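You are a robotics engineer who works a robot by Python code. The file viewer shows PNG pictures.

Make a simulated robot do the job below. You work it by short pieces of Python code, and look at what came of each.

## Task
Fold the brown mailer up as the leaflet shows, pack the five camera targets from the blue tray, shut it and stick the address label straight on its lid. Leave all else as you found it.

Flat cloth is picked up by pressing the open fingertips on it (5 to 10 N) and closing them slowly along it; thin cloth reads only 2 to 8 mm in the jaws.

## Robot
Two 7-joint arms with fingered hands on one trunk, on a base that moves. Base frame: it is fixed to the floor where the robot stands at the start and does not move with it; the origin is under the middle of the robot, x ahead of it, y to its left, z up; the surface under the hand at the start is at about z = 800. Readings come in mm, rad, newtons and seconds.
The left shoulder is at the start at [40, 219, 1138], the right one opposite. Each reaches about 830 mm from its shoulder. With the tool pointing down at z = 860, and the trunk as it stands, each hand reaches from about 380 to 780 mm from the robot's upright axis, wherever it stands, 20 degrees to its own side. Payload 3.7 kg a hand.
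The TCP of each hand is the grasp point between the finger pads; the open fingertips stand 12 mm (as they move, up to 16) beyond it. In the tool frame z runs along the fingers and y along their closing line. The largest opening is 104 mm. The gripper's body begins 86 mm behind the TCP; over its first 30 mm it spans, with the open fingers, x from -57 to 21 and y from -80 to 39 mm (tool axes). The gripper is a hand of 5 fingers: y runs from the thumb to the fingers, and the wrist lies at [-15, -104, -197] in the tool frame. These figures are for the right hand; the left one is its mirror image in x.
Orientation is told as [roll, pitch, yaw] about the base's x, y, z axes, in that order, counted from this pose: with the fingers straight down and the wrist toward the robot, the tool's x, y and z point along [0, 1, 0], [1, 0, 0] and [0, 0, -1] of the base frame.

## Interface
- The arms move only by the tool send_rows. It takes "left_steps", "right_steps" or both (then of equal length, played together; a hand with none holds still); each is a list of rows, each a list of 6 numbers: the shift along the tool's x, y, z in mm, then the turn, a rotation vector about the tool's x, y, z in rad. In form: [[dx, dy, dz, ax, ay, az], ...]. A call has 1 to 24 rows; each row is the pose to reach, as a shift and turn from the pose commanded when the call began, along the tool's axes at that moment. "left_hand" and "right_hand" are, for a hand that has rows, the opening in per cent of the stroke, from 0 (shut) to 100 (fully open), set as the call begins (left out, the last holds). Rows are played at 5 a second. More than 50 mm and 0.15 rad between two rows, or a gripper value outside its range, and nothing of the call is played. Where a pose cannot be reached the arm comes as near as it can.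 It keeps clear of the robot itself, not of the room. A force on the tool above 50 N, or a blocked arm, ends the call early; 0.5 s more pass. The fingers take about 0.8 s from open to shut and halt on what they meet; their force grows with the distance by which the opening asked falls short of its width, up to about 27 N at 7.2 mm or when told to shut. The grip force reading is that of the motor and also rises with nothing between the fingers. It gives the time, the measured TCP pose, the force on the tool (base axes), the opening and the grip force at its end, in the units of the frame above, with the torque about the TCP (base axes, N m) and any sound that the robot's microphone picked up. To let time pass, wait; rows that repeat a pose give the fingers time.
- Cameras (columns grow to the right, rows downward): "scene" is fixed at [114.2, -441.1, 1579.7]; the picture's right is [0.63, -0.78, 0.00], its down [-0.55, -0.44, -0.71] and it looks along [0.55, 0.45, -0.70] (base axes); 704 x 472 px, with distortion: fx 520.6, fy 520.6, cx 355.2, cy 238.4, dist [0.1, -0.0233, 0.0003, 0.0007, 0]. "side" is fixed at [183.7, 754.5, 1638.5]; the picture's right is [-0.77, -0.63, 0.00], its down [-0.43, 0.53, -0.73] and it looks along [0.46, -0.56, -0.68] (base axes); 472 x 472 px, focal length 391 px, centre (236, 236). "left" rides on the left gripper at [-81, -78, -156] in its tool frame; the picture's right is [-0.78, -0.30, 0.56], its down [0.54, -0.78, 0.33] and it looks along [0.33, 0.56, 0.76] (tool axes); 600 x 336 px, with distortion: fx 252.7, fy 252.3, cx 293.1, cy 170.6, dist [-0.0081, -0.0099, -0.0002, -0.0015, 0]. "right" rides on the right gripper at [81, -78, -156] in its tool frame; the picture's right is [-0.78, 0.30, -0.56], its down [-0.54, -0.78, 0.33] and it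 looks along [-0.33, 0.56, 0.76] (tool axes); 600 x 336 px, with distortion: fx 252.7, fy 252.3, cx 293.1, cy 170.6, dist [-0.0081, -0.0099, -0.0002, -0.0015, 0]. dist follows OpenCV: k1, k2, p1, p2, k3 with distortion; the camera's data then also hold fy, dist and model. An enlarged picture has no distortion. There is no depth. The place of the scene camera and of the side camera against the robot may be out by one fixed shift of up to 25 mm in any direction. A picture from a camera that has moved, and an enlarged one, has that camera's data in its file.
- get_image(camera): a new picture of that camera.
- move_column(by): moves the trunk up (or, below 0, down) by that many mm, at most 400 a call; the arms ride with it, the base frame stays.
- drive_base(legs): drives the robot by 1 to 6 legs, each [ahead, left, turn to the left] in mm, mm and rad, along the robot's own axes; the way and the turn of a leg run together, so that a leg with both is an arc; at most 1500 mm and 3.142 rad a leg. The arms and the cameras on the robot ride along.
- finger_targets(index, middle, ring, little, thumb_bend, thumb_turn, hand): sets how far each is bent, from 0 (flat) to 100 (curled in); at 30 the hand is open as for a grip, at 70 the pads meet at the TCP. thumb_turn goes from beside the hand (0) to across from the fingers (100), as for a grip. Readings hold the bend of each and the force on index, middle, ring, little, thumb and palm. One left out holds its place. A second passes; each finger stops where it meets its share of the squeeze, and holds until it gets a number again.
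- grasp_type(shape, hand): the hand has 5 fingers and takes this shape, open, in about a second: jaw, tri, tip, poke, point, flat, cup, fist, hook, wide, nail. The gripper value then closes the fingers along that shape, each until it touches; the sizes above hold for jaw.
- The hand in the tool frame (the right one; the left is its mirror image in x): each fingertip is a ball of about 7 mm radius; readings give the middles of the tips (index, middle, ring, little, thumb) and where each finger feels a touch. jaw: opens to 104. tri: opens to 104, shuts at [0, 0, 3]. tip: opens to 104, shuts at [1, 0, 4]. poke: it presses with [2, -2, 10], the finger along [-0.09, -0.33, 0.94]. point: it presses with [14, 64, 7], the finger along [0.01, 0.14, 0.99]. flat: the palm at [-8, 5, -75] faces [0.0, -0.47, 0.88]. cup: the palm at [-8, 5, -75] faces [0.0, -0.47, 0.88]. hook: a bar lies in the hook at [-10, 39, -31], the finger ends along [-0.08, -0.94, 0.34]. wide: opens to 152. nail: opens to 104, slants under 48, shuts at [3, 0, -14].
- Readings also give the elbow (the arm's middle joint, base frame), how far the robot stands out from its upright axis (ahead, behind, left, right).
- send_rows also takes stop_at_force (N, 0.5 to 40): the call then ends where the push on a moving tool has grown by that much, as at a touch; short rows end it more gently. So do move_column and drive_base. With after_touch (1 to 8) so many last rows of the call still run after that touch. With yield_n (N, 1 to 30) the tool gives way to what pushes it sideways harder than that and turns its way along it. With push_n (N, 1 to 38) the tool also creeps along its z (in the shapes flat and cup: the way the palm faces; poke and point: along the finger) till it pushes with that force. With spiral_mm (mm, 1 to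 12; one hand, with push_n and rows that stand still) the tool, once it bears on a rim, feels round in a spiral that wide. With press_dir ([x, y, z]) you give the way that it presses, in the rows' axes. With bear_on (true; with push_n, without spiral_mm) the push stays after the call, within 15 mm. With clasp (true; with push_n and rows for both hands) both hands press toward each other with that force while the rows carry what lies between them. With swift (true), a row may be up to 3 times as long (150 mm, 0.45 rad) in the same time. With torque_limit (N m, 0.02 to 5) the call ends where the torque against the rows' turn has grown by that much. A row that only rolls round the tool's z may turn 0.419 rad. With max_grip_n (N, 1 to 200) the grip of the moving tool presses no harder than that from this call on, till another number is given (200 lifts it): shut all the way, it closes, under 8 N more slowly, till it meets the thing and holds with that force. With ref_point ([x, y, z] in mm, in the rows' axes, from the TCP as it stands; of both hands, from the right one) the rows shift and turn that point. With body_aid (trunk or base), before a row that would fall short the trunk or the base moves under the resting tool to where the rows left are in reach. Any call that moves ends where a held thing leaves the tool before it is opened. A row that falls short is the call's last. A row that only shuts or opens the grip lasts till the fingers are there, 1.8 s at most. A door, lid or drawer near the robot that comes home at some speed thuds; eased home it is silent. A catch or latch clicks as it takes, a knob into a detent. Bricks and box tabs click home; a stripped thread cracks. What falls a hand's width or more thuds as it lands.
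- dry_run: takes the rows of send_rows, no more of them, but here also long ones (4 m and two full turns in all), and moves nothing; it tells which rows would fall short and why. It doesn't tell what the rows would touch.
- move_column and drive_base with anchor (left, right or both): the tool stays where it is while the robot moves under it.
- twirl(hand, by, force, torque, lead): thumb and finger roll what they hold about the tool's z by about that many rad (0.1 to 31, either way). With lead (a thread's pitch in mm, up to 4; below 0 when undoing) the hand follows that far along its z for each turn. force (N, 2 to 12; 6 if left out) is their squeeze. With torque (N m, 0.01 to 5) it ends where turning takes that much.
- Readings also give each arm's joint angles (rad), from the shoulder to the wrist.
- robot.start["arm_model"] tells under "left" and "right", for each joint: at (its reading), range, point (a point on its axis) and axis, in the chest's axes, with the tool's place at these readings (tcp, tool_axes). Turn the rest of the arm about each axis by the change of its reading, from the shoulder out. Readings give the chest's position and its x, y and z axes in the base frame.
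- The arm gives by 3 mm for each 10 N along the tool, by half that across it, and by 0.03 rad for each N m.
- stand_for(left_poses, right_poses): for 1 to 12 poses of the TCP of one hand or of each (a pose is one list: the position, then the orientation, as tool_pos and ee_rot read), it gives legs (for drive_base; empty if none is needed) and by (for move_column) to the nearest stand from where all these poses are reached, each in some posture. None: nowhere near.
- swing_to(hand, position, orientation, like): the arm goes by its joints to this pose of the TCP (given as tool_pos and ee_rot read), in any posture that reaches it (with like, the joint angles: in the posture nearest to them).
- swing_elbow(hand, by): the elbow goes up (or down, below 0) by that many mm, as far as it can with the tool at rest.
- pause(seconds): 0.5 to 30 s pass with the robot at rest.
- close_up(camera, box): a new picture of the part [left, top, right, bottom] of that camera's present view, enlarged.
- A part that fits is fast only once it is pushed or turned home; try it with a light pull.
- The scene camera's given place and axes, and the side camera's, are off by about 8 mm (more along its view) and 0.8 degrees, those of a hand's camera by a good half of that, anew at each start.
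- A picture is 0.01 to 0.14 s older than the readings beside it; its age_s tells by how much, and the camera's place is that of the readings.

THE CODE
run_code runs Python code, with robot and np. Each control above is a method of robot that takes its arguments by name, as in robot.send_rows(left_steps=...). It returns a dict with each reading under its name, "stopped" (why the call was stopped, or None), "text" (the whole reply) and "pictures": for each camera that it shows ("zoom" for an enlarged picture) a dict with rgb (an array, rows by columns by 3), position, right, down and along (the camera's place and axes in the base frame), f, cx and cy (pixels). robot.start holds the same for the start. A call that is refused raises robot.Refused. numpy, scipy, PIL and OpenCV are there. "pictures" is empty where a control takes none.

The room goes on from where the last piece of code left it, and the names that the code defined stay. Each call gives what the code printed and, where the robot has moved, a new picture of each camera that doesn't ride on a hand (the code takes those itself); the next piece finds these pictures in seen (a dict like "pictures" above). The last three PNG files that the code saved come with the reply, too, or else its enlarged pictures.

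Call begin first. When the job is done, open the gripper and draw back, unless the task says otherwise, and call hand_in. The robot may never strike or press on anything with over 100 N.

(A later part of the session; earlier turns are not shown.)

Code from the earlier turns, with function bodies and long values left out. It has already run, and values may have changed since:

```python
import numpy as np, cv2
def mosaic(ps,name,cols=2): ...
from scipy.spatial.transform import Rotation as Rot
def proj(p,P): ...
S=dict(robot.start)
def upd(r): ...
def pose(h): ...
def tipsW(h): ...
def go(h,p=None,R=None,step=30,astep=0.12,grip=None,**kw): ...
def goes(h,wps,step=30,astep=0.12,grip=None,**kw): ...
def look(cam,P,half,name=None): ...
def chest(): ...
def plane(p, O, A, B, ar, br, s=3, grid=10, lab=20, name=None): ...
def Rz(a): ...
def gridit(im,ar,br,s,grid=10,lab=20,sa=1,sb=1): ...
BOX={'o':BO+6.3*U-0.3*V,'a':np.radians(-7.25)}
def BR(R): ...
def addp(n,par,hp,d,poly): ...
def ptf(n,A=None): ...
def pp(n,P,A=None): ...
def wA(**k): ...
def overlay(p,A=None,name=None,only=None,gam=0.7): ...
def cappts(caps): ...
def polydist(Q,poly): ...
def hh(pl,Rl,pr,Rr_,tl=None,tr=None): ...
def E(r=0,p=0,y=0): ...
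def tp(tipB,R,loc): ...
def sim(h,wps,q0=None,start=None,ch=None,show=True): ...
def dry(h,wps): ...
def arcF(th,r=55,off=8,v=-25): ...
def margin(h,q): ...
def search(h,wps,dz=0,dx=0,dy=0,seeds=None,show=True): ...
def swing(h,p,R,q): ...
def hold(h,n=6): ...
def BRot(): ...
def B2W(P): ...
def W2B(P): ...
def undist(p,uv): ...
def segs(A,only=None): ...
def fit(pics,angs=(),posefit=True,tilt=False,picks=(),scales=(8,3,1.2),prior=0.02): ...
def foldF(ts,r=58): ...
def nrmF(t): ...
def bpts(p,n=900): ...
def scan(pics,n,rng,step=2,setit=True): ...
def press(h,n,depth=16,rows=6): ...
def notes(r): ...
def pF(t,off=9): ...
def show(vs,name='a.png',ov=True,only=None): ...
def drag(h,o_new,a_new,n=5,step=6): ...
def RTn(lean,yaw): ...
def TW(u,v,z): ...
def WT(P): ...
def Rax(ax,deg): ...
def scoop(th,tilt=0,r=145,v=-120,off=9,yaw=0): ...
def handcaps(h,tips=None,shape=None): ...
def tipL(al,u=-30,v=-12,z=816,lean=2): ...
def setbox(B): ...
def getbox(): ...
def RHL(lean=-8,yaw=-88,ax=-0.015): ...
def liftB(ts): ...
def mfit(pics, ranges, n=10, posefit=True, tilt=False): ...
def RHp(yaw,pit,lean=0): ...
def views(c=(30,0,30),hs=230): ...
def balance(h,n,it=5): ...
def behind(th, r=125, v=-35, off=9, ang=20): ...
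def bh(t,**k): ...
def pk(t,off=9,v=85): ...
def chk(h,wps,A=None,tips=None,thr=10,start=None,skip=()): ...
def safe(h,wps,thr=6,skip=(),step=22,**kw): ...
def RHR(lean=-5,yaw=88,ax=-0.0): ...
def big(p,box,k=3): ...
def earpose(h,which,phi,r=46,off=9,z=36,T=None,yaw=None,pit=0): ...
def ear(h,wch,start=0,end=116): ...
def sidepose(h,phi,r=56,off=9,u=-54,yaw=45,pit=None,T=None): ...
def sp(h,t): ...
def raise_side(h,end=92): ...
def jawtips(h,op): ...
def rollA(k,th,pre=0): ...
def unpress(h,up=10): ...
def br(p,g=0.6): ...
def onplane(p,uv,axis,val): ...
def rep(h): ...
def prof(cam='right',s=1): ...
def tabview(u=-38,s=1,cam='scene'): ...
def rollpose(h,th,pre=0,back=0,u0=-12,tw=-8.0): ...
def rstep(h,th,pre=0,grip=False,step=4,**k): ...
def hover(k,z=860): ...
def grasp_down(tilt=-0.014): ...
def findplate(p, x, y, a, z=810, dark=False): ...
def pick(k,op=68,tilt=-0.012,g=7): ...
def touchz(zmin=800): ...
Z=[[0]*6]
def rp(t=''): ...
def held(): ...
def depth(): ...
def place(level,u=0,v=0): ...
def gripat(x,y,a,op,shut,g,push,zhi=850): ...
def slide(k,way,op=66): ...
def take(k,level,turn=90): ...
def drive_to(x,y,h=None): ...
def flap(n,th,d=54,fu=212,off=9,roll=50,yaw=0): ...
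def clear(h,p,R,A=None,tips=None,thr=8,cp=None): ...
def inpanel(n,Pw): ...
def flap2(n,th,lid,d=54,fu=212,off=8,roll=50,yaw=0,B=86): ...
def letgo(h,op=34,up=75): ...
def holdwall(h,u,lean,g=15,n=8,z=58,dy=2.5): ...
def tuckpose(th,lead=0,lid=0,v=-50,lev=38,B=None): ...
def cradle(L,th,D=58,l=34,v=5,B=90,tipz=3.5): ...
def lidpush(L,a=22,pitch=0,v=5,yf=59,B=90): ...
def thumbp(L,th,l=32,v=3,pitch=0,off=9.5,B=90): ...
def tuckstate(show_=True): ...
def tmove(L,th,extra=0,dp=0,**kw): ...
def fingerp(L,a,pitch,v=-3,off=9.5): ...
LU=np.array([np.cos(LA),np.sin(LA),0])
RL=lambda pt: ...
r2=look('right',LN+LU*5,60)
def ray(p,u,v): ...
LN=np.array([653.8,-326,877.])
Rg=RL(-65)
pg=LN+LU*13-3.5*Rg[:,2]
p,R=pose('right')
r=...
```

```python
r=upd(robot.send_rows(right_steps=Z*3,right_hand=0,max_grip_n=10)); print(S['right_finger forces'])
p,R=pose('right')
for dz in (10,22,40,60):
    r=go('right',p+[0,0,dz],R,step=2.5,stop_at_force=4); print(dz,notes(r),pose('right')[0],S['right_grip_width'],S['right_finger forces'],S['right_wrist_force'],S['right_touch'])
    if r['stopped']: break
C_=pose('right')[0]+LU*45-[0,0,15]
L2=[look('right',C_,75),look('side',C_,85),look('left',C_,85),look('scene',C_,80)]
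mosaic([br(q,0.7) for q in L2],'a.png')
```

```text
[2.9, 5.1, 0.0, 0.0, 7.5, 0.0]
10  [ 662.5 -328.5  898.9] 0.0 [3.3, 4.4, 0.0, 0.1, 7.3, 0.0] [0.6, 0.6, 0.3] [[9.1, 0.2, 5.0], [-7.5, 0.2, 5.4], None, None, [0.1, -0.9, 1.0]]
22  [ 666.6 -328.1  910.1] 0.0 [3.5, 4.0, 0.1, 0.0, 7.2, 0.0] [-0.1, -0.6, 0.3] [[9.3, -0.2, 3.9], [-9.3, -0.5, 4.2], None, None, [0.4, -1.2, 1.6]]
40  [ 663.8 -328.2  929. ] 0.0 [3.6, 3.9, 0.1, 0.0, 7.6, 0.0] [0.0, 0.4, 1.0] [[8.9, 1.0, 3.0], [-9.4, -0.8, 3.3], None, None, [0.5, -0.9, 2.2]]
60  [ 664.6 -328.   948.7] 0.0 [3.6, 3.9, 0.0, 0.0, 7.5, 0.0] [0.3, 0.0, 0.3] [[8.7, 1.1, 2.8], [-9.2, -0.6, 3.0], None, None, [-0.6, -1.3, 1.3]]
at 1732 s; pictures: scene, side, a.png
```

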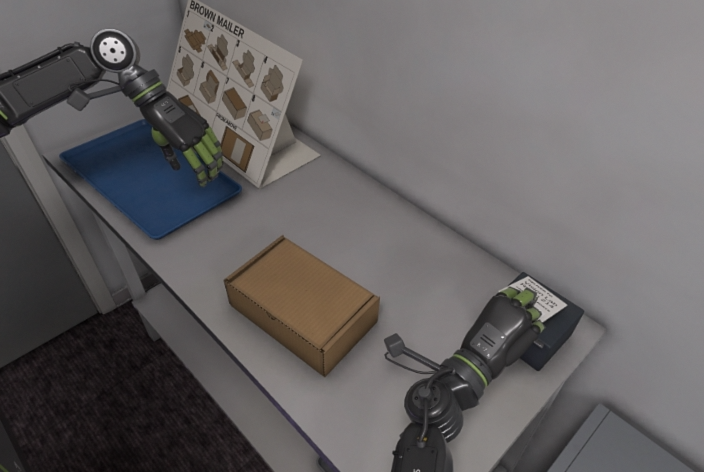

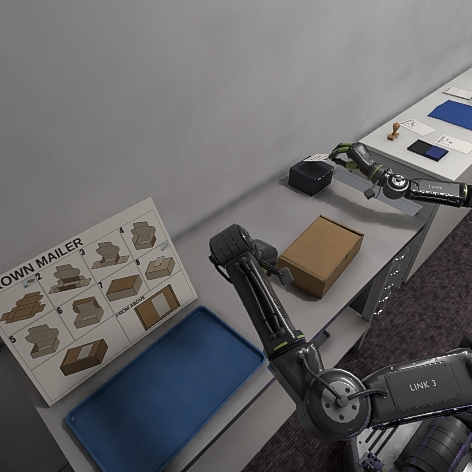

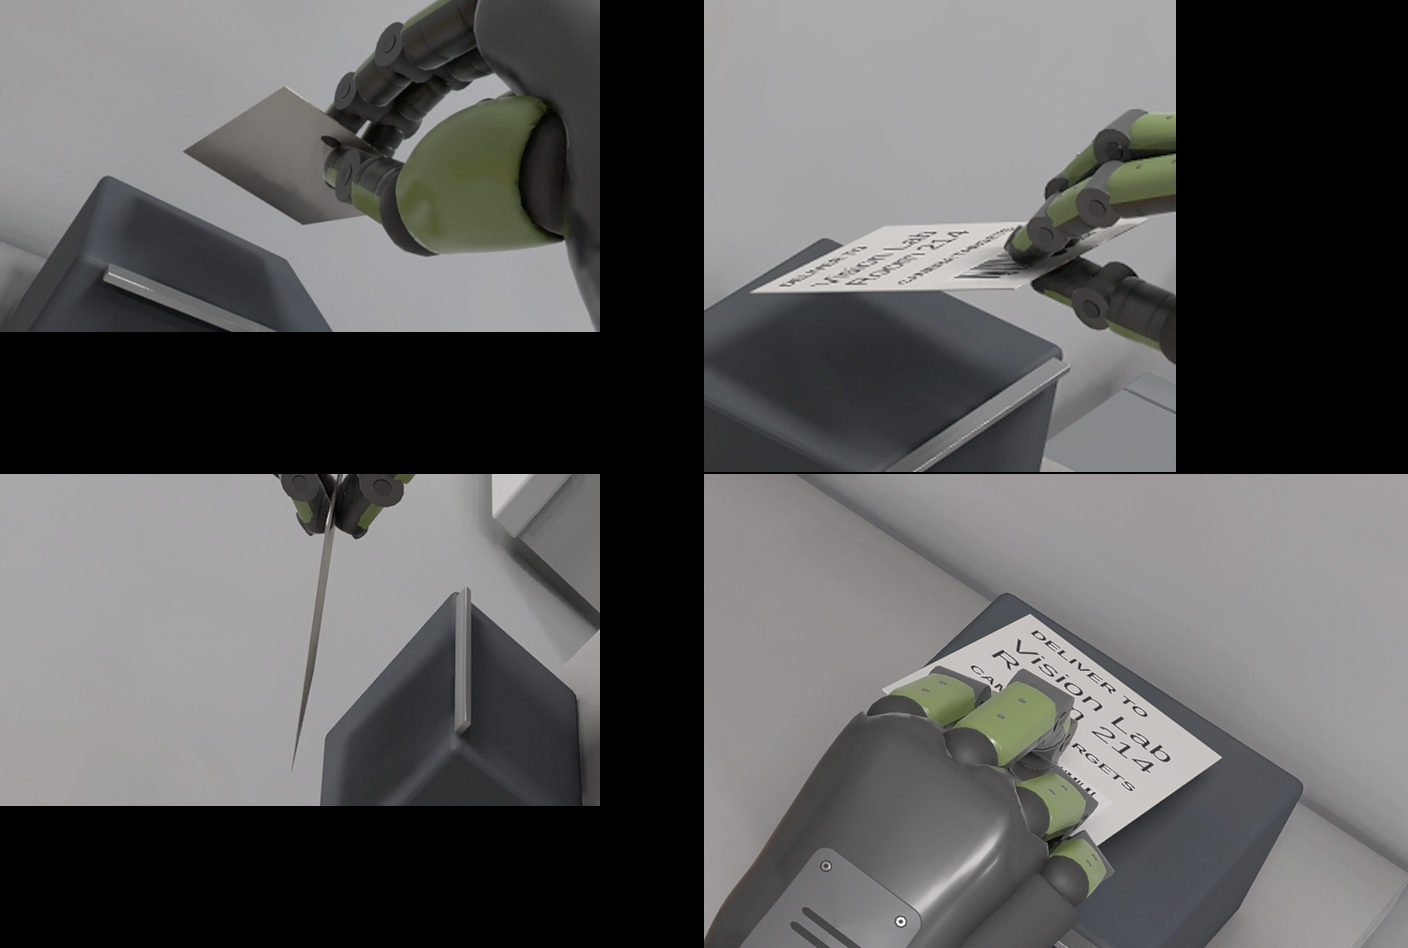

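```python
from scipy.optimize import least_squares
LW,LL=76.2,114.3
LAB={'FL':[LL/2,LW/2,0],'FR':[LL/2,-LW/2,0],'NL':[-LL/2,LW/2,0],'NR':[-LL/2,-LW/2,0]}
def labfit(picks,c0,R_):
    def f(z):
        Rl=Rot.from_rotvec(z[3:]).as_matrix()@R_; return np.concatenate([(proj(q,c0+z[:3]+Rl@LAB[k])-[u_,v_])*np.linalg.norm(q['position']-c0)/q['f'] for q,k,u_,v_ in picks])
    s_=least_squares(f,np.zeros(6)); print('res',s_.fun.round(1)); return c0+s_.x[:3],Rot.from_rotvec(s_.x[3:]).as_matrix()@R_
ri2,sd2,le2,sc2=L2
pk=[(ri2,'NL',285,87),(ri2,'FL',184,152),(ri2,'FR',304,224),(sd2,'FL',48,292),(sd2,'FR',185,226),(sd2,'NL',316,288),(sc2,'FL',327,140),(sc2,'FR',517,284),(sc2,'NL',178,216),(le2,'FL',292,296)]
p,R=pose('right'); cL,RLab=labfit(pk,p+R[:,2]*47,np.stack([R[:,2],R[:,0],R[:,1]],1))
cT=R.T@(cL-p); RT=R.T@RLab; print(cL.round(1),np.degrees(Rot.from_matrix(RLab).as_euler('xyz')).round(1),cT.round(1),RT.round(3))
VT,UT=-14.,-0.5
def labpose(tau,h=0.,du=0,dv=0,dyaw=0):
    Rl=Rz(BOX['a']+np.radians(dyaw))@Rax([0,1,0],tau); far=B2W([UT+LL/2+du,VT+dv,74.5+h]); c=far-Rl[:,0]*LL/2
    Rt=Rl@RT.T; return c-Rt@cT,Rt
wps=[(p+[-40,30,30],R),(labpose(24,45)[0]+[30,-150,0],labpose(24,45)[1]),labpose(23,40),labpose(22,0)]
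print(dry('right',wps)); sim('right',wps); print(clear('right',*wps[-1],thr=20))
for dx in (0,-50,-90): print(dx); search('right',wps[1:],dx=dx)
```

```text
res [ 1.1  1.8  0.2  1.5  0.6  1.2 -0.3 -1.2 -0.7 -1.9 -1.8 -1.8 -2.1  1.
 -1.4  0.6 -1.9 -0.2 -1.3  0.2]
[ 705.7 -332.8  929.4] [ 3.4 25.  -6.5] [-0.6 -0.4 45.6] [[-0.011  0.998 -0.059]
 [-0.009  0.059  0.998]
 [ 1.     0.012  0.008]]
every row is in reach
    [ 0.9   0.8  -1.02  1.68 -0.68 -0.72  1.71] 0.0 0.0 elbow [ 152. -443.  951.]
    [ 0.68  0.81 -1.06  2.17 -0.77 -0.95  1.51] 0.0 0.0 elbow [ 115. -441.  914.]
    [ 0.62  0.33 -1.19  2.1  -0.94 -1.17  1.22] 0.0 0.0 elbow [ 161. -315.  843.]
    [ 0.53  0.34 -1.2   2.01 -1.1  -1.1   1.35] 0.0 0.0 elbow [ 137. -315.  827.]
{'F:t2': 17, 'lid:t2': 19}
0
     (np.float64(0.0), 0.34, 837, np.float64(1.04), [0.7, 0.82, -1.09, 2.17, -0.77, -0.96, 1.52], [0.58, 0.36, -1.26, 2.01, -1.08, -1.16, 1.38])
     (np.float64(0.0), 0.34, 783, np.float64(0.73), [0.31, 0.54, -0.58, 2.17, -0.65, -0.67, 1.06], [0.22, 0.17, -0.87, 2.01, -1.2, -0.76, 1.16])
     (np.float64(0.0), 0.34, 847, np.float64(1.09), [0.78, 0.84, -1.18, 2.17, 2.37, 1.01, -1.57], [0.64, 0.38, -1.32, 2.01, 2.08, 1.2, -1.74])
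-50
     (np.float64(0.0), 0.51, 845, np.float64(0.91), [0.74, 0.73, -1.02, 1.99, -0.75, -0.83, 1.52], [0.63, 0.33, -1.19, 1.87, -1.04, -1.04, 1.43])
     (np.float64(0.0), 0.48, 787, np.float64(0.62), [0.4, 0.45, -0.54, 1.99, -0.59, -0.56, 1.01], [0.28, 0.09, -0.76, 1.87, -1.17, -0.64, 1.16])
     (np.float64(0.0), 0.47, 864, np.float64(1.0), [0.87, 0.78, -1.2, 1.99, 2.39, 0.91, -1.5], [0.73, 0.36, -1.29, 1.87, 2.14, 1.13, -1.65])
-90
     (np.float64(0.0), 0.66, 849, np.float64(0.8), [0.76, 0.65, -0.96, 1.83, -0.75, -0.72, 1.52], [0.66, 0.29, -1.12, 1.74, -1.04, -0.94, 1.48])
     (np.float64(0.0), 0.48, 875, np.float64(0.91), [0.93, 0.72, -1.2, 1.83, 2.39, 0.83, -1.46], [0.78, 0.33, -1.27, 1.74, 2.16, 1.05, -1.58])
     (np.float64(0.0), 0.41, 792, np.float64(0.51), [0.48, 0.38, -0.5, 1.83, -0.55, -0.47, 0.95], [0.32, 0.01, -0.65, 1.74, -1.17, -0.51, 1.16])
at 1732 s; pictures: scene, side
```

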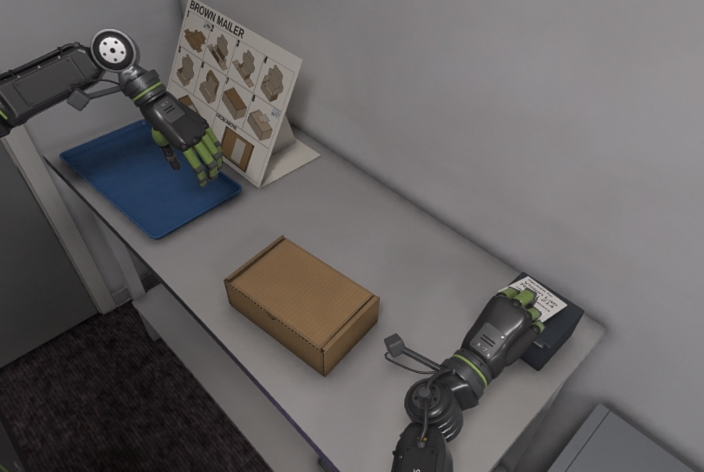

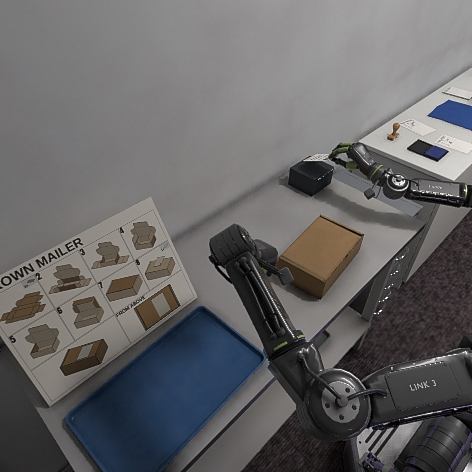

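```python
wps=[(p+[-40,30,30],R),(labpose(24,45)[0]+[30,-150,0],labpose(24,45)[1]),labpose(23,40),labpose(22,20)]
safe('right',wps,step=14,astep=0.05); upd(robot.pause(seconds=0.5)); print(S['right_finger forces'],S['right_elbow'])
def labW():
    p,R=pose('right'); return p+R@cT,R@RT
def drawlab(q,c,Rl,gam=0.7):
    im=overlay(q,only=['lid'],gam=gam)['rgb']
    for k,x_ in LAB.items():
        u_,v_=proj(q,c+Rl@x_); cv2.circle(im,(int(round(u_)),int(round(v_))),3,(255,0,0),1)
    return {'rgb':im}
C_=B2W([0,-10,90])
L3=[look('scene',C_,115),look('side',C_,135),look('left',C_,110),look('right',C_+[30,0,-10],100)]
mosaic([drawlab(q,*labW()) for q in L3],'a.png')
```

```text
[3.5, 3.9, 0.0, 0.0, 7.3, 0.0] [178.8, -331.9, 862.6]
at 1740 s; pictures: scene, side, a.png
```

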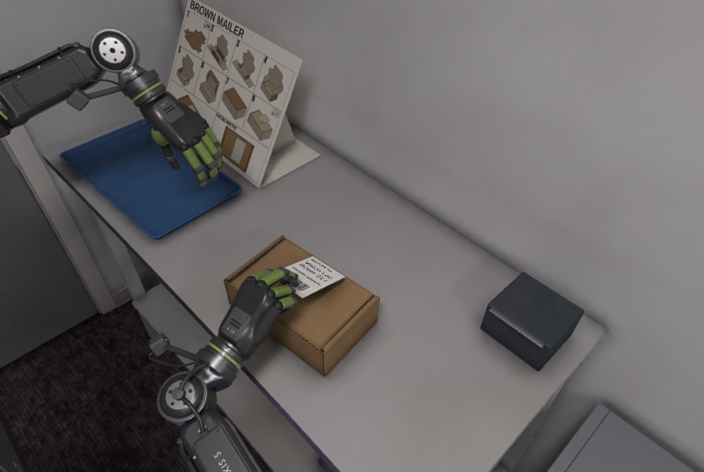

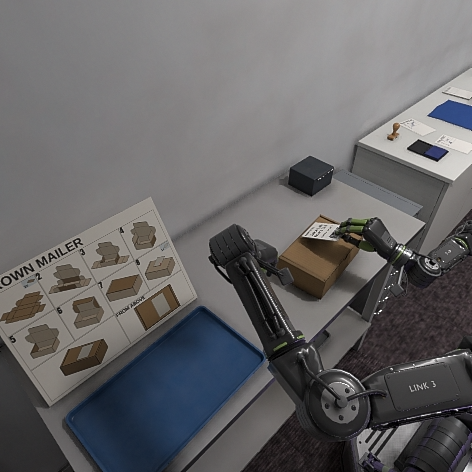

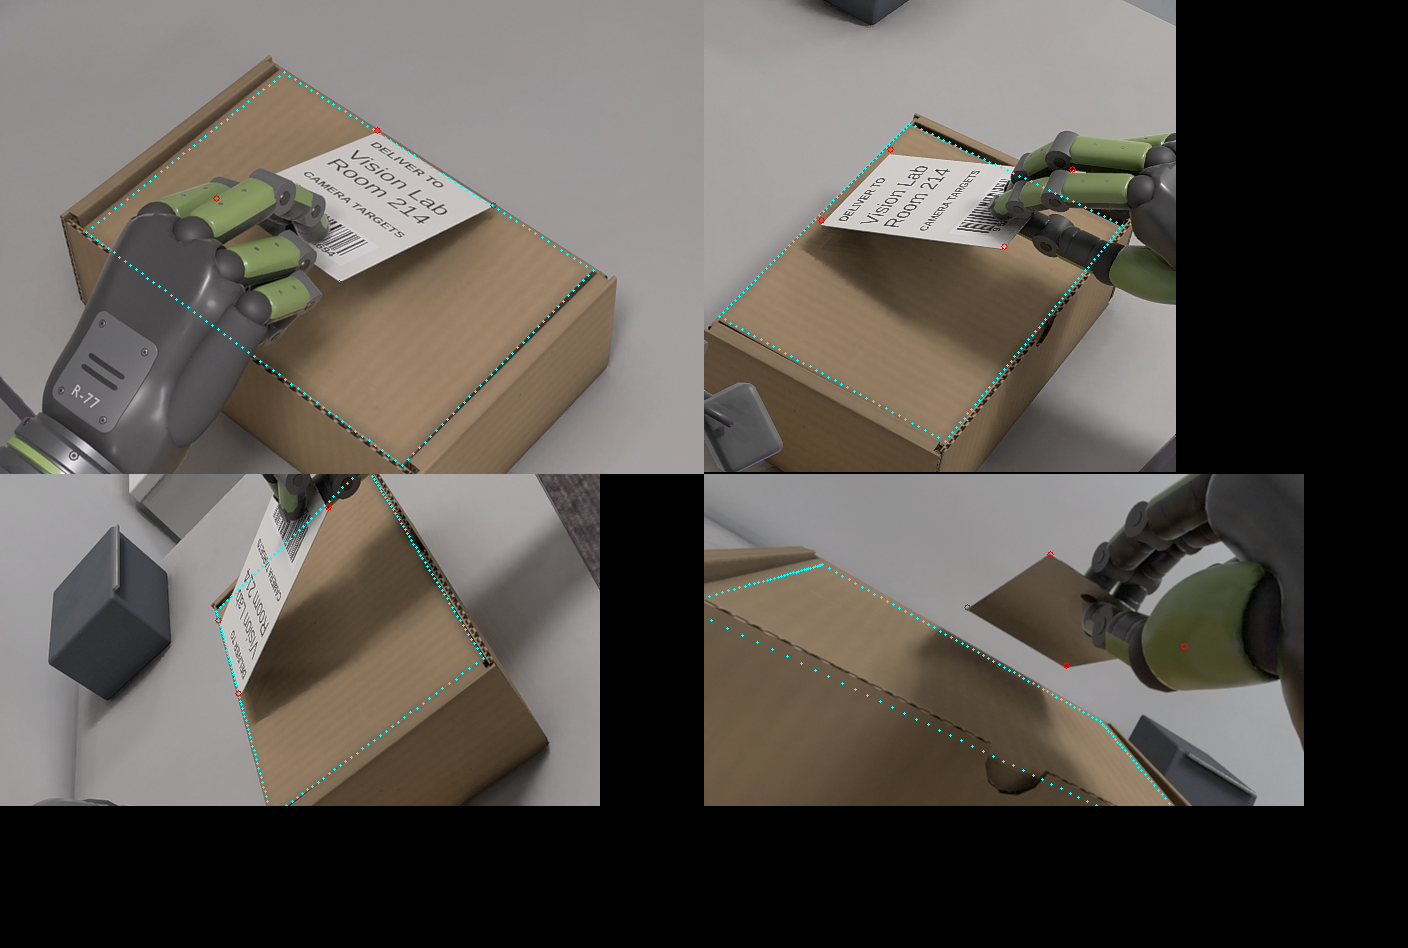

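```python
s3,d3,l3,r3=L3
pk=[(s3,'FL',377,133),(s3,'FR',493,206),(s3,'NR',340,281),(d3,'FL',116,226),(d3,'FR',187,155),(d3,'NL',301,247),(l3,'FL',241,220),(l3,'FR',220,147),(l3,'NL',329,33)]
cL,RLab=labfit(pk,*labW()); p,R=pose('right'); cT=R.T@(cL-p); RT=R.T@RLab
print(cT.round(1),np.degrees(Rot.from_matrix(Rz(-BOX['a'])@RLab).as_euler('xyz')).round(2),[W2B(cL+RLab@x_).round(1).tolist() for x_ in LAB.values()])
go('right',*labpose(22,5),step=3); go('right',*labpose(22,4)); upd(robot.pause(seconds=0.5))
c,Rl=labW(); print([W2B(c+Rl@x_).round(1).tolist() for x_ in LAB.values()])
C_=B2W([50,-14,76])
L4=[look('scene',C_,60),look('side',C_,70),look('left',C_,60),look('right',C_,60)]
mosaic([br(q,0.7) for q in L4],'a.png')
```

```text
res [-1.   0.5 -0.6  0.5 -0.3  0.4  0.8 -1.2 -0.5 -1.5 -0.3 -0.4  0.5  0.5
  0.3  0.5 -0.2  0.3]
[-0.2 -1.5 45.7] [-0.82 23.06 -0.05] [[56.0, 24.8, 92.3], [56.3, -51.4, 93.3], [-49.2, 24.9, 137.0], [-48.8, -51.3, 138.0]]
[[55.9, 25.2, 77.2], [56.4, -51.0, 76.7], [-50.2, 24.3, 119.5], [-49.8, -51.9, 119.0]]
at 1743 s; pictures: scene, side, a.png
```

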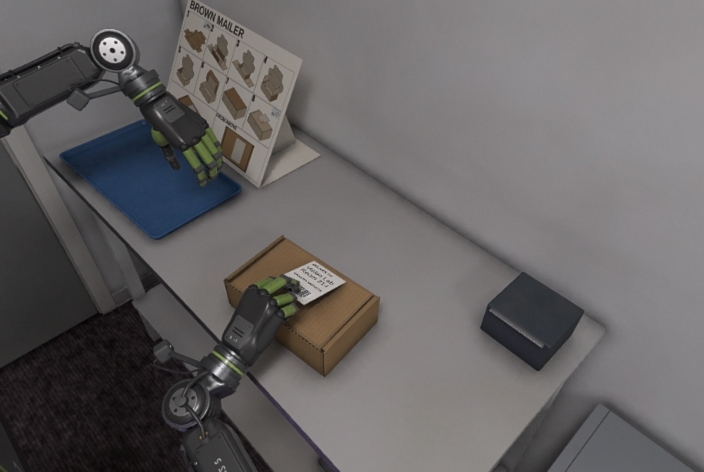

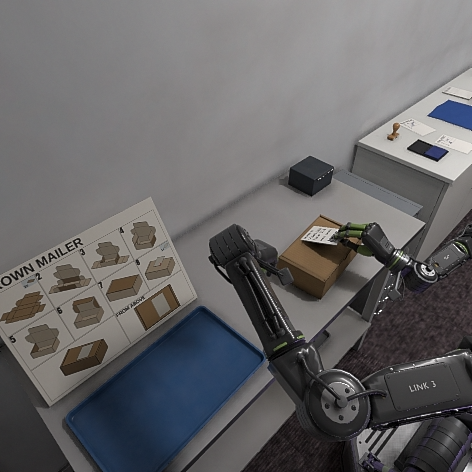

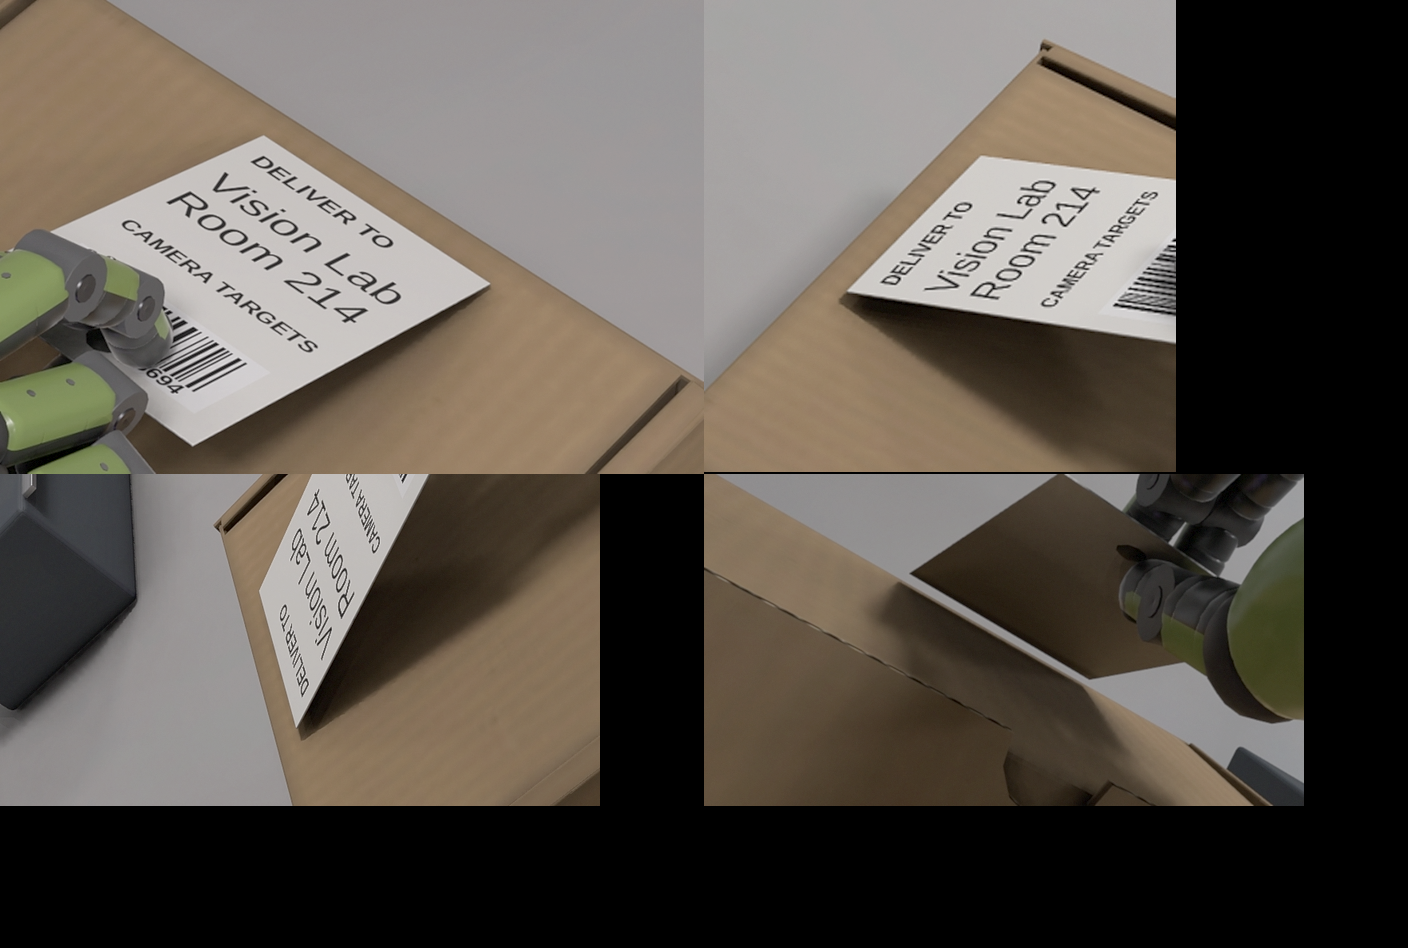

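```python
upd(robot.grasp_type(shape='poke',hand='left')); tl=np.array(S['left_fingertips'][0]); print(S['left_fingertips'])
Rk=RHL(8,-90,0); pk_=tp([48,-13,86],Rk,tl)
wL=[(pk_+[10,200,60],Rk),(pk_+[5,0,45],Rk),(pk_+[0,0,14],Rk)]
print(hh(pk_,Rk,*pose('right')))
safe('left',wL,step=20)
go('right',*labpose(21,-2),step=1.5); go('right',*labpose(21,-2)); print(S['right_finger forces'],S['right_wrist_force'])
r=go('left',pk_-[0,0,6],Rk,step=1,stop_at_force=1.5); print(notes(r),W2B(tipsW('left')[0]).round(1),S['left_finger forces'],S['right_finger forces'],S['right_wrist_force'])
C_=B2W([20,-14,85])
L4=[look('scene',C_,85),look('side',C_,95),look('left',C_,70),look('right',C_,75)]
mosaic([br(q,0.7) for q in L4],'a.png')
```

```text
[[-2.0, -0.1, 3.7], [9.0, -4.0, -41.4], [24.7, -6.9, -50.1], [38.6, -8.7, -56.7], [-13.7, 1.4, -36.1]]
(63, 't3', 'i3')
[3.5, 3.7, 0.0, 0.1, 7.3, 0.0] [0.0, -0.1, -0.3]
  STOPPED stopped in row 15 (left hand): the force on the tool changed by as much as was asked; the commanded pose now lies on the row's line, as far along as the tool got
 [ 46.6 -13.5  87.9] [0.4, 0.1, 0.0, 0.1, 0.0, 0.0] [3.7, 3.6, 0.0, 0.0, 7.2, 0.0] [-1.5, -0.4, 0.0]
at 1754 s; pictures: scene, side, a.png
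```

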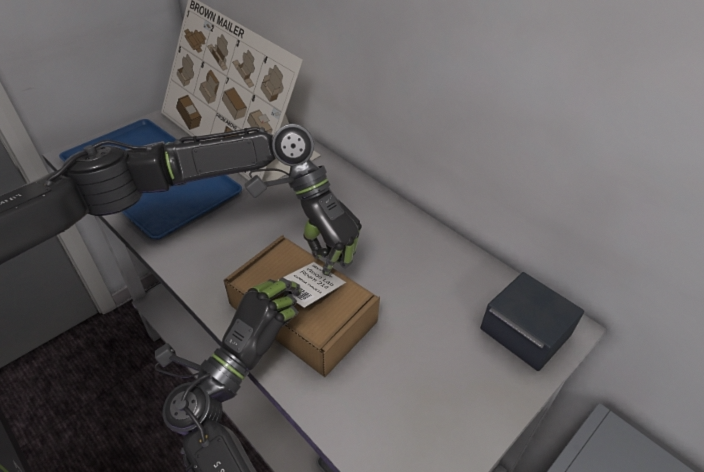

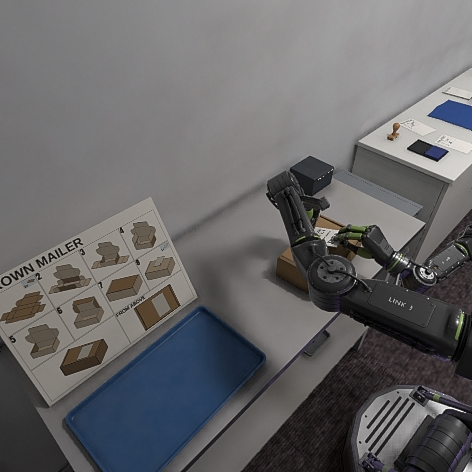

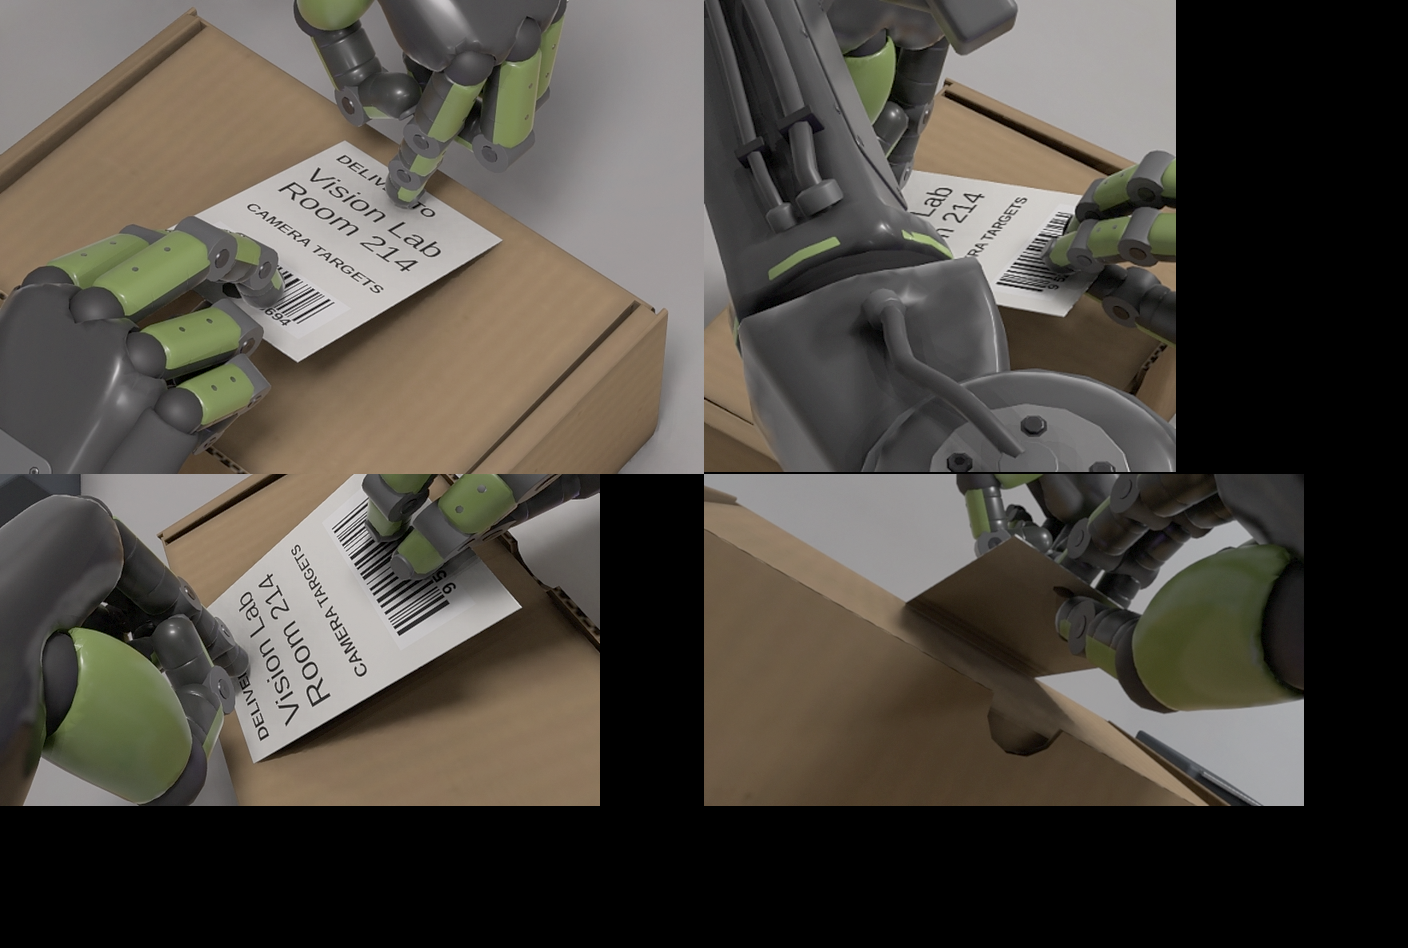

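```python
r=upd(robot.send_rows(left_steps=Z*5,push_n=3,bear_on=True,press_dir=[float(x) for x in pose('left')[1].T@[0,0,-1]])); print(notes(r),W2B(tipsW('left')[0]).round(1),S['left_finger forces'])
q0=look('scene',B2W([20,-14,85]),85)
p,R=pose('right'); BU=BR(np.eye(3))[:,0]
r=go('right',p+[0,0,1.5],R,grip=11); r=upd(robot.send_rows(right_steps=Z*3)); print(notes(r),S['right_grip_width'],S['right_finger forces'],S['left_finger forces'],W2B(tipsW('left')[0]).round(1))
q1=look('scene',B2W([20,-14,85]),85)
r=go('right',p-BU*32+[0,0,1],R,step=2); print(notes(r),S['right_finger forces'],S['left_finger forces'],W2B(tipsW('left')[0]).round(1))
upd(robot.pause(seconds=0.5))
C_=B2W([10,-14,78])
mosaic([br(q,0.7) for q in [q0,q1,look('scene',C_,85),look('left',C_,70)]],'a.png')
```

```text
[ 47.3 -12.7  87.1] [2.9, 0.0, 0.0, 0.0, 0.0, 0.0]
 9.6 [0.0, 0.0, 0.0, 0.0, 0.5, 0.1] [3.5, 0.0, 0.1, 0.0, 0.0, 0.0] [ 49.6 -14.3  86.4]
 [0.0, 0.0, 0.0, 0.0, 0.0, 0.0] [1.9, 0.0, 0.1, 0.1, 0.0, 0.0] [ 47.  -13.9  82.8]
at 1762 s; pictures: scene, side, a.png
```

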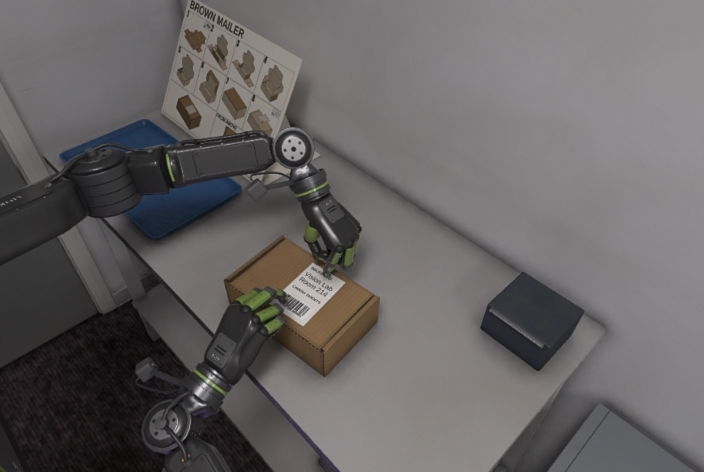

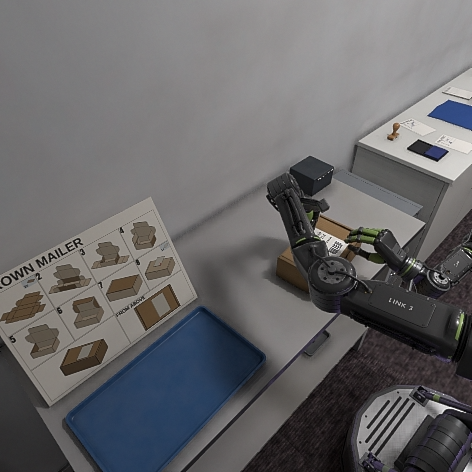

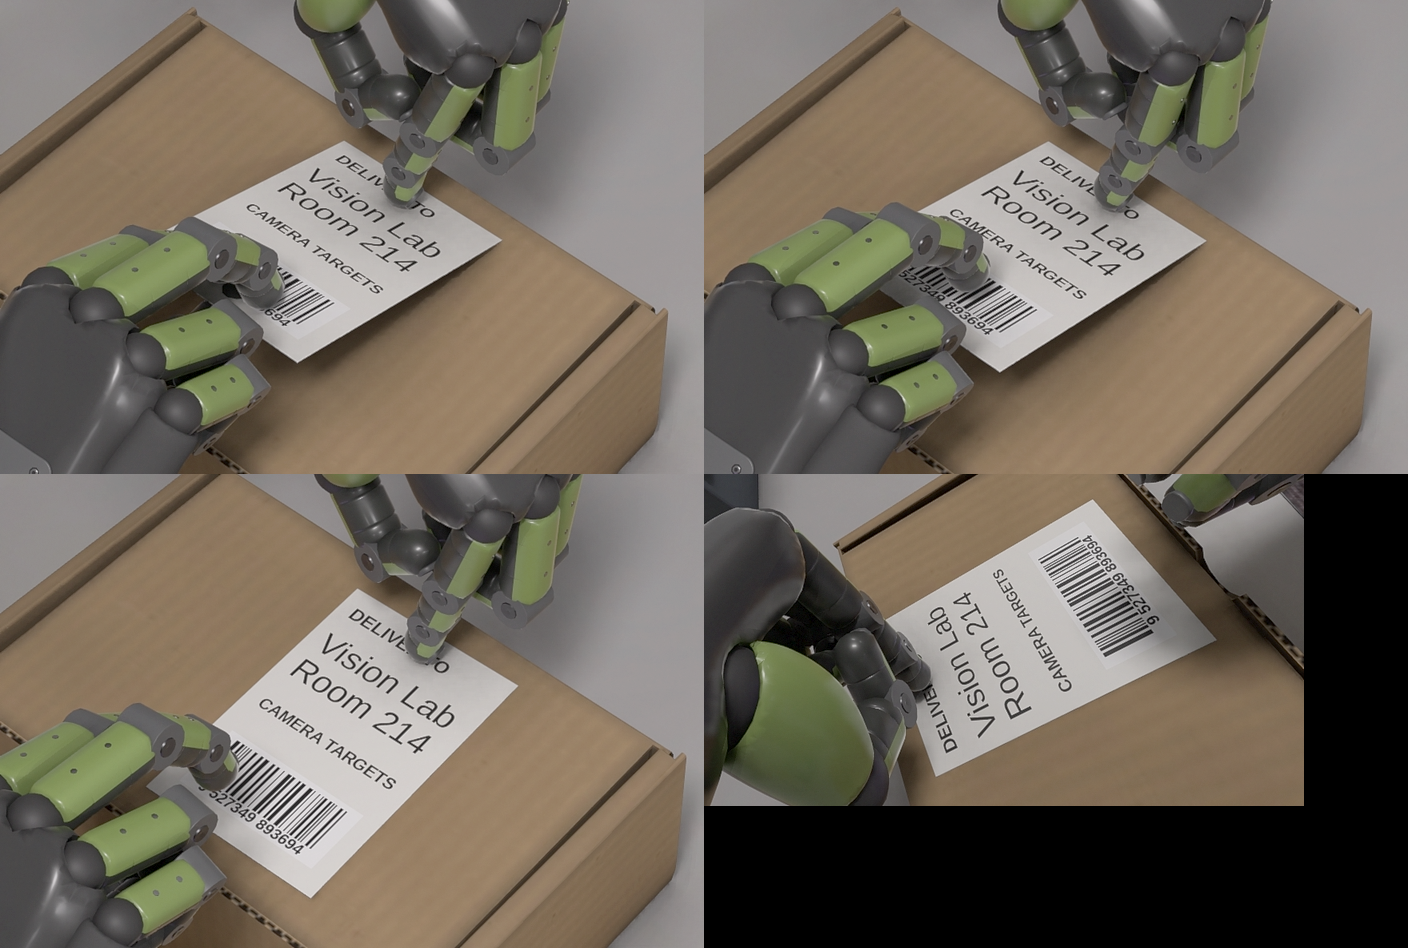

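```python
p,R=pose('right'); goes('right',[(p-BU*20+[0,0,25],R),(B2W([-70,-170,170]),E(0,-30,0))],step=15,astep=0.08); upd(robot.pause(seconds=0.5)); print(S['left_finger forces'])
BV=BR(np.eye(3))[:,1]
def topview(q,s=3): return plane(q,B2W([0,0,73.5]),-BV,-BU,(-130,130),(-90,90),s=s,grid=0)
def labmeas(q):
    im=topview(q,4)['rgb'].astype(np.float32); sat=(im.max(-1)-im.min(-1))/(im.max(-1)+1); m=((sat<0.13)&(im.max(-1)>0.62*np.percentile(im.max(-1),97))).astype(np.uint8)
    m[:4*24]=0; m[-4*24:]=0; m[:,:4*30]=0; m[:,-4*30:]=0
    m=cv2.morphologyEx(m,cv2.MORPH_OPEN,np.ones((5,5),np.uint8)); n,lb,stt,_=cv2.connectedComponentsWithStats(m); k=1+stt[1:,4].argmax()
    (cx,cy),(w,h),an=cv2.minAreaRect(cv2.findNonZero((lb==k).astype(np.uint8))); print('u',round(90-cy/4,1),'v',round(130-cx/4,1),'size',round(w/4,1),round(h/4,1),'angle',round((an+45)%90-45,2))
Lv=[look('scene',B2W([0,0,74]),115),look('left',B2W([-10,-10,74]),110),look('right',B2W([0,0,74]),115)]
for q in Lv: labmeas(q)
mosaic([br(topview(q),0.7) for q in Lv],'a.png')
```

```text
[3.2, 0.0, 0.0, 0.0, 0.0, 0.0]
u 1.2 v -14.3 size 117.4 76.6 angle -2.6
u 3.6 v -17.4 size 115.1 77.3 angle -1.43
u 3.2 v -12.8 size 119.8 77.7 angle -1.74
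at 1766 s; pictures: scene, side, a.png
```

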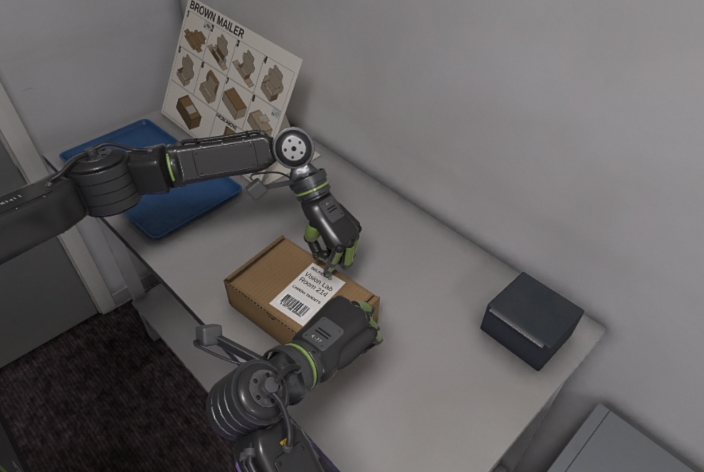

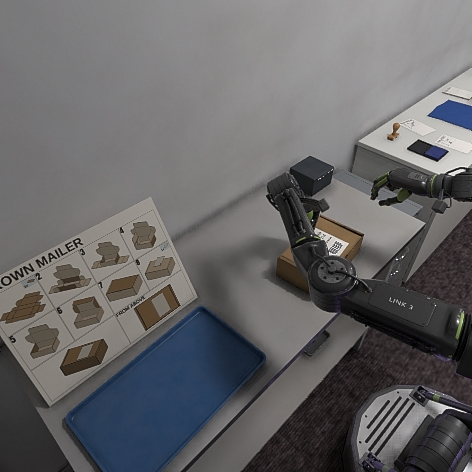

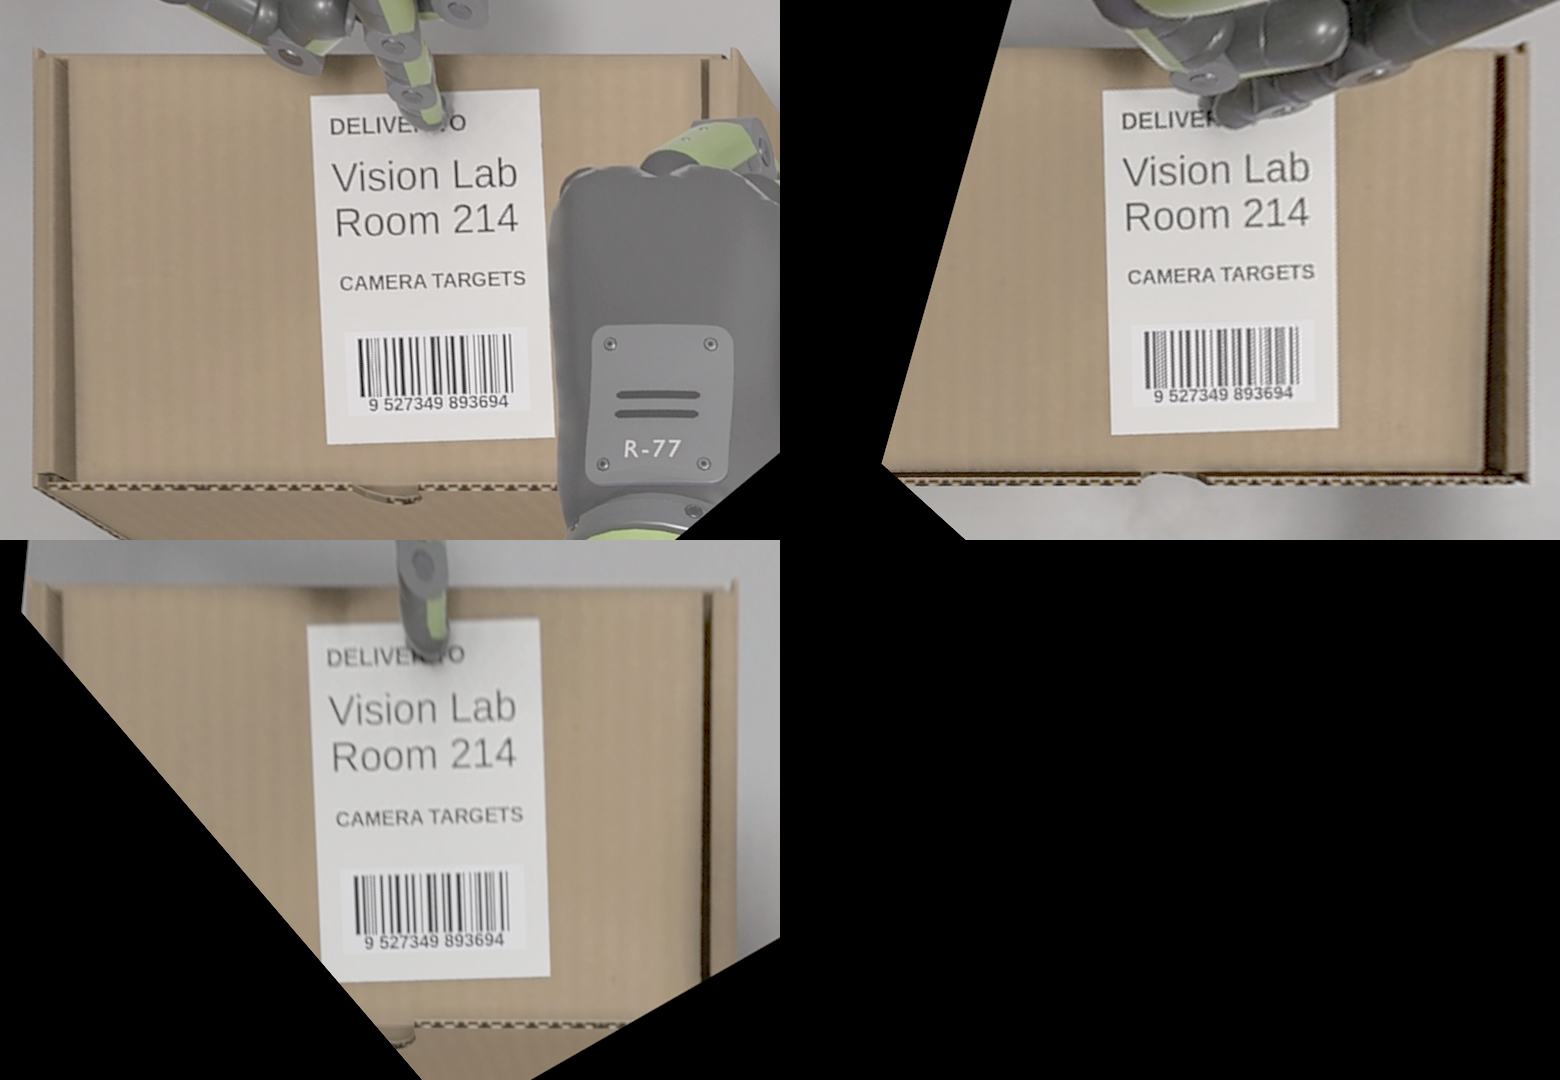

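```python
upd(robot.grasp_type(shape='poke',hand='right')); tr_=np.array(S['right_fingertips'][0])
Rn=E(0,-30,0); pn=tp([-42,-16,80],Rn,tr_); print(clear('right',pn,Rn,thr=8),hh(*pose('left'),pn,Rn))
safe('right',[(pn+[0,0,50]-BV*40,Rn),(pn+[0,0,14],Rn)],step=18)
r=go('right',pn-[0,0,5],Rn,step=1,stop_at_force=1.5)
pd_=[float(x) for x in pose('right')[1].T@[0,0,-1]]
r=upd(robot.send_rows(right_steps=Z*4,push_n=2.5,press_dir=pd_)); t0=W2B(tipsW('right')[0]); print(notes(r),t0.round(1),S['right_finger forces'],S['right_touch'],S['left_finger forces'])
labmeas(look('left',B2W([-10,-10,74]),110))
dv=pose('right')[1].T@BV
r=upd(robot.send_rows(right_steps=[[*(dv*k*0.8).tolist(),0,0,0] for k in (1,2,3,4,5,5,5)],push_n=2.5,press_dir=pd_)); print(notes(r),(W2B(tipsW('right')[0])-t0).round(1),S['right_finger forces'],S['right_wrist_force'],S['left_finger forces'])
unpress('right',40); upd(robot.pause(seconds=0.5))
Lv=[look('scene',B2W([0,0,74]),115),look('left',B2W([-10,-10,74]),110)]
for q in Lv: labmeas(q)
mosaic([br(topview(q),0.7) for q in Lv],'a.png')
```

```text
{'lid:i3': 2} (74, 'i1', 'm1')
  STOPPED stopped in row 20 (right hand): the force on the tool changed by as much as was asked; the commanded pose now lies on the row's line, as far along as the tool got
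 [-45.7 -15.5  77. ] [1.5, 0.1, 0.0, 0.0, 0.1, 0.0] [[2.5, 5.7, 10.4], None, None, None, None] [3.2, 0.0, 0.0, 0.0, 0.1, 0.0]
u 12.1 v -15.6 size 97.2 77.0 angle -0.53
 [-6.5  4.6 -1.3] [2.6, 0.1, 0.0, 0.0, 0.1, 0.0] [-0.6, -1.8, 2.6] [3.2, 0.1, 0.0, 0.0, 0.1, 0.0]
u 1.2 v -14.2 size 117.4 76.4 angle -2.72
u 2.9 v -15.2 size 114.6 77.3 angle -0.64
at 1781 s; pictures: scene, side, a.png
```

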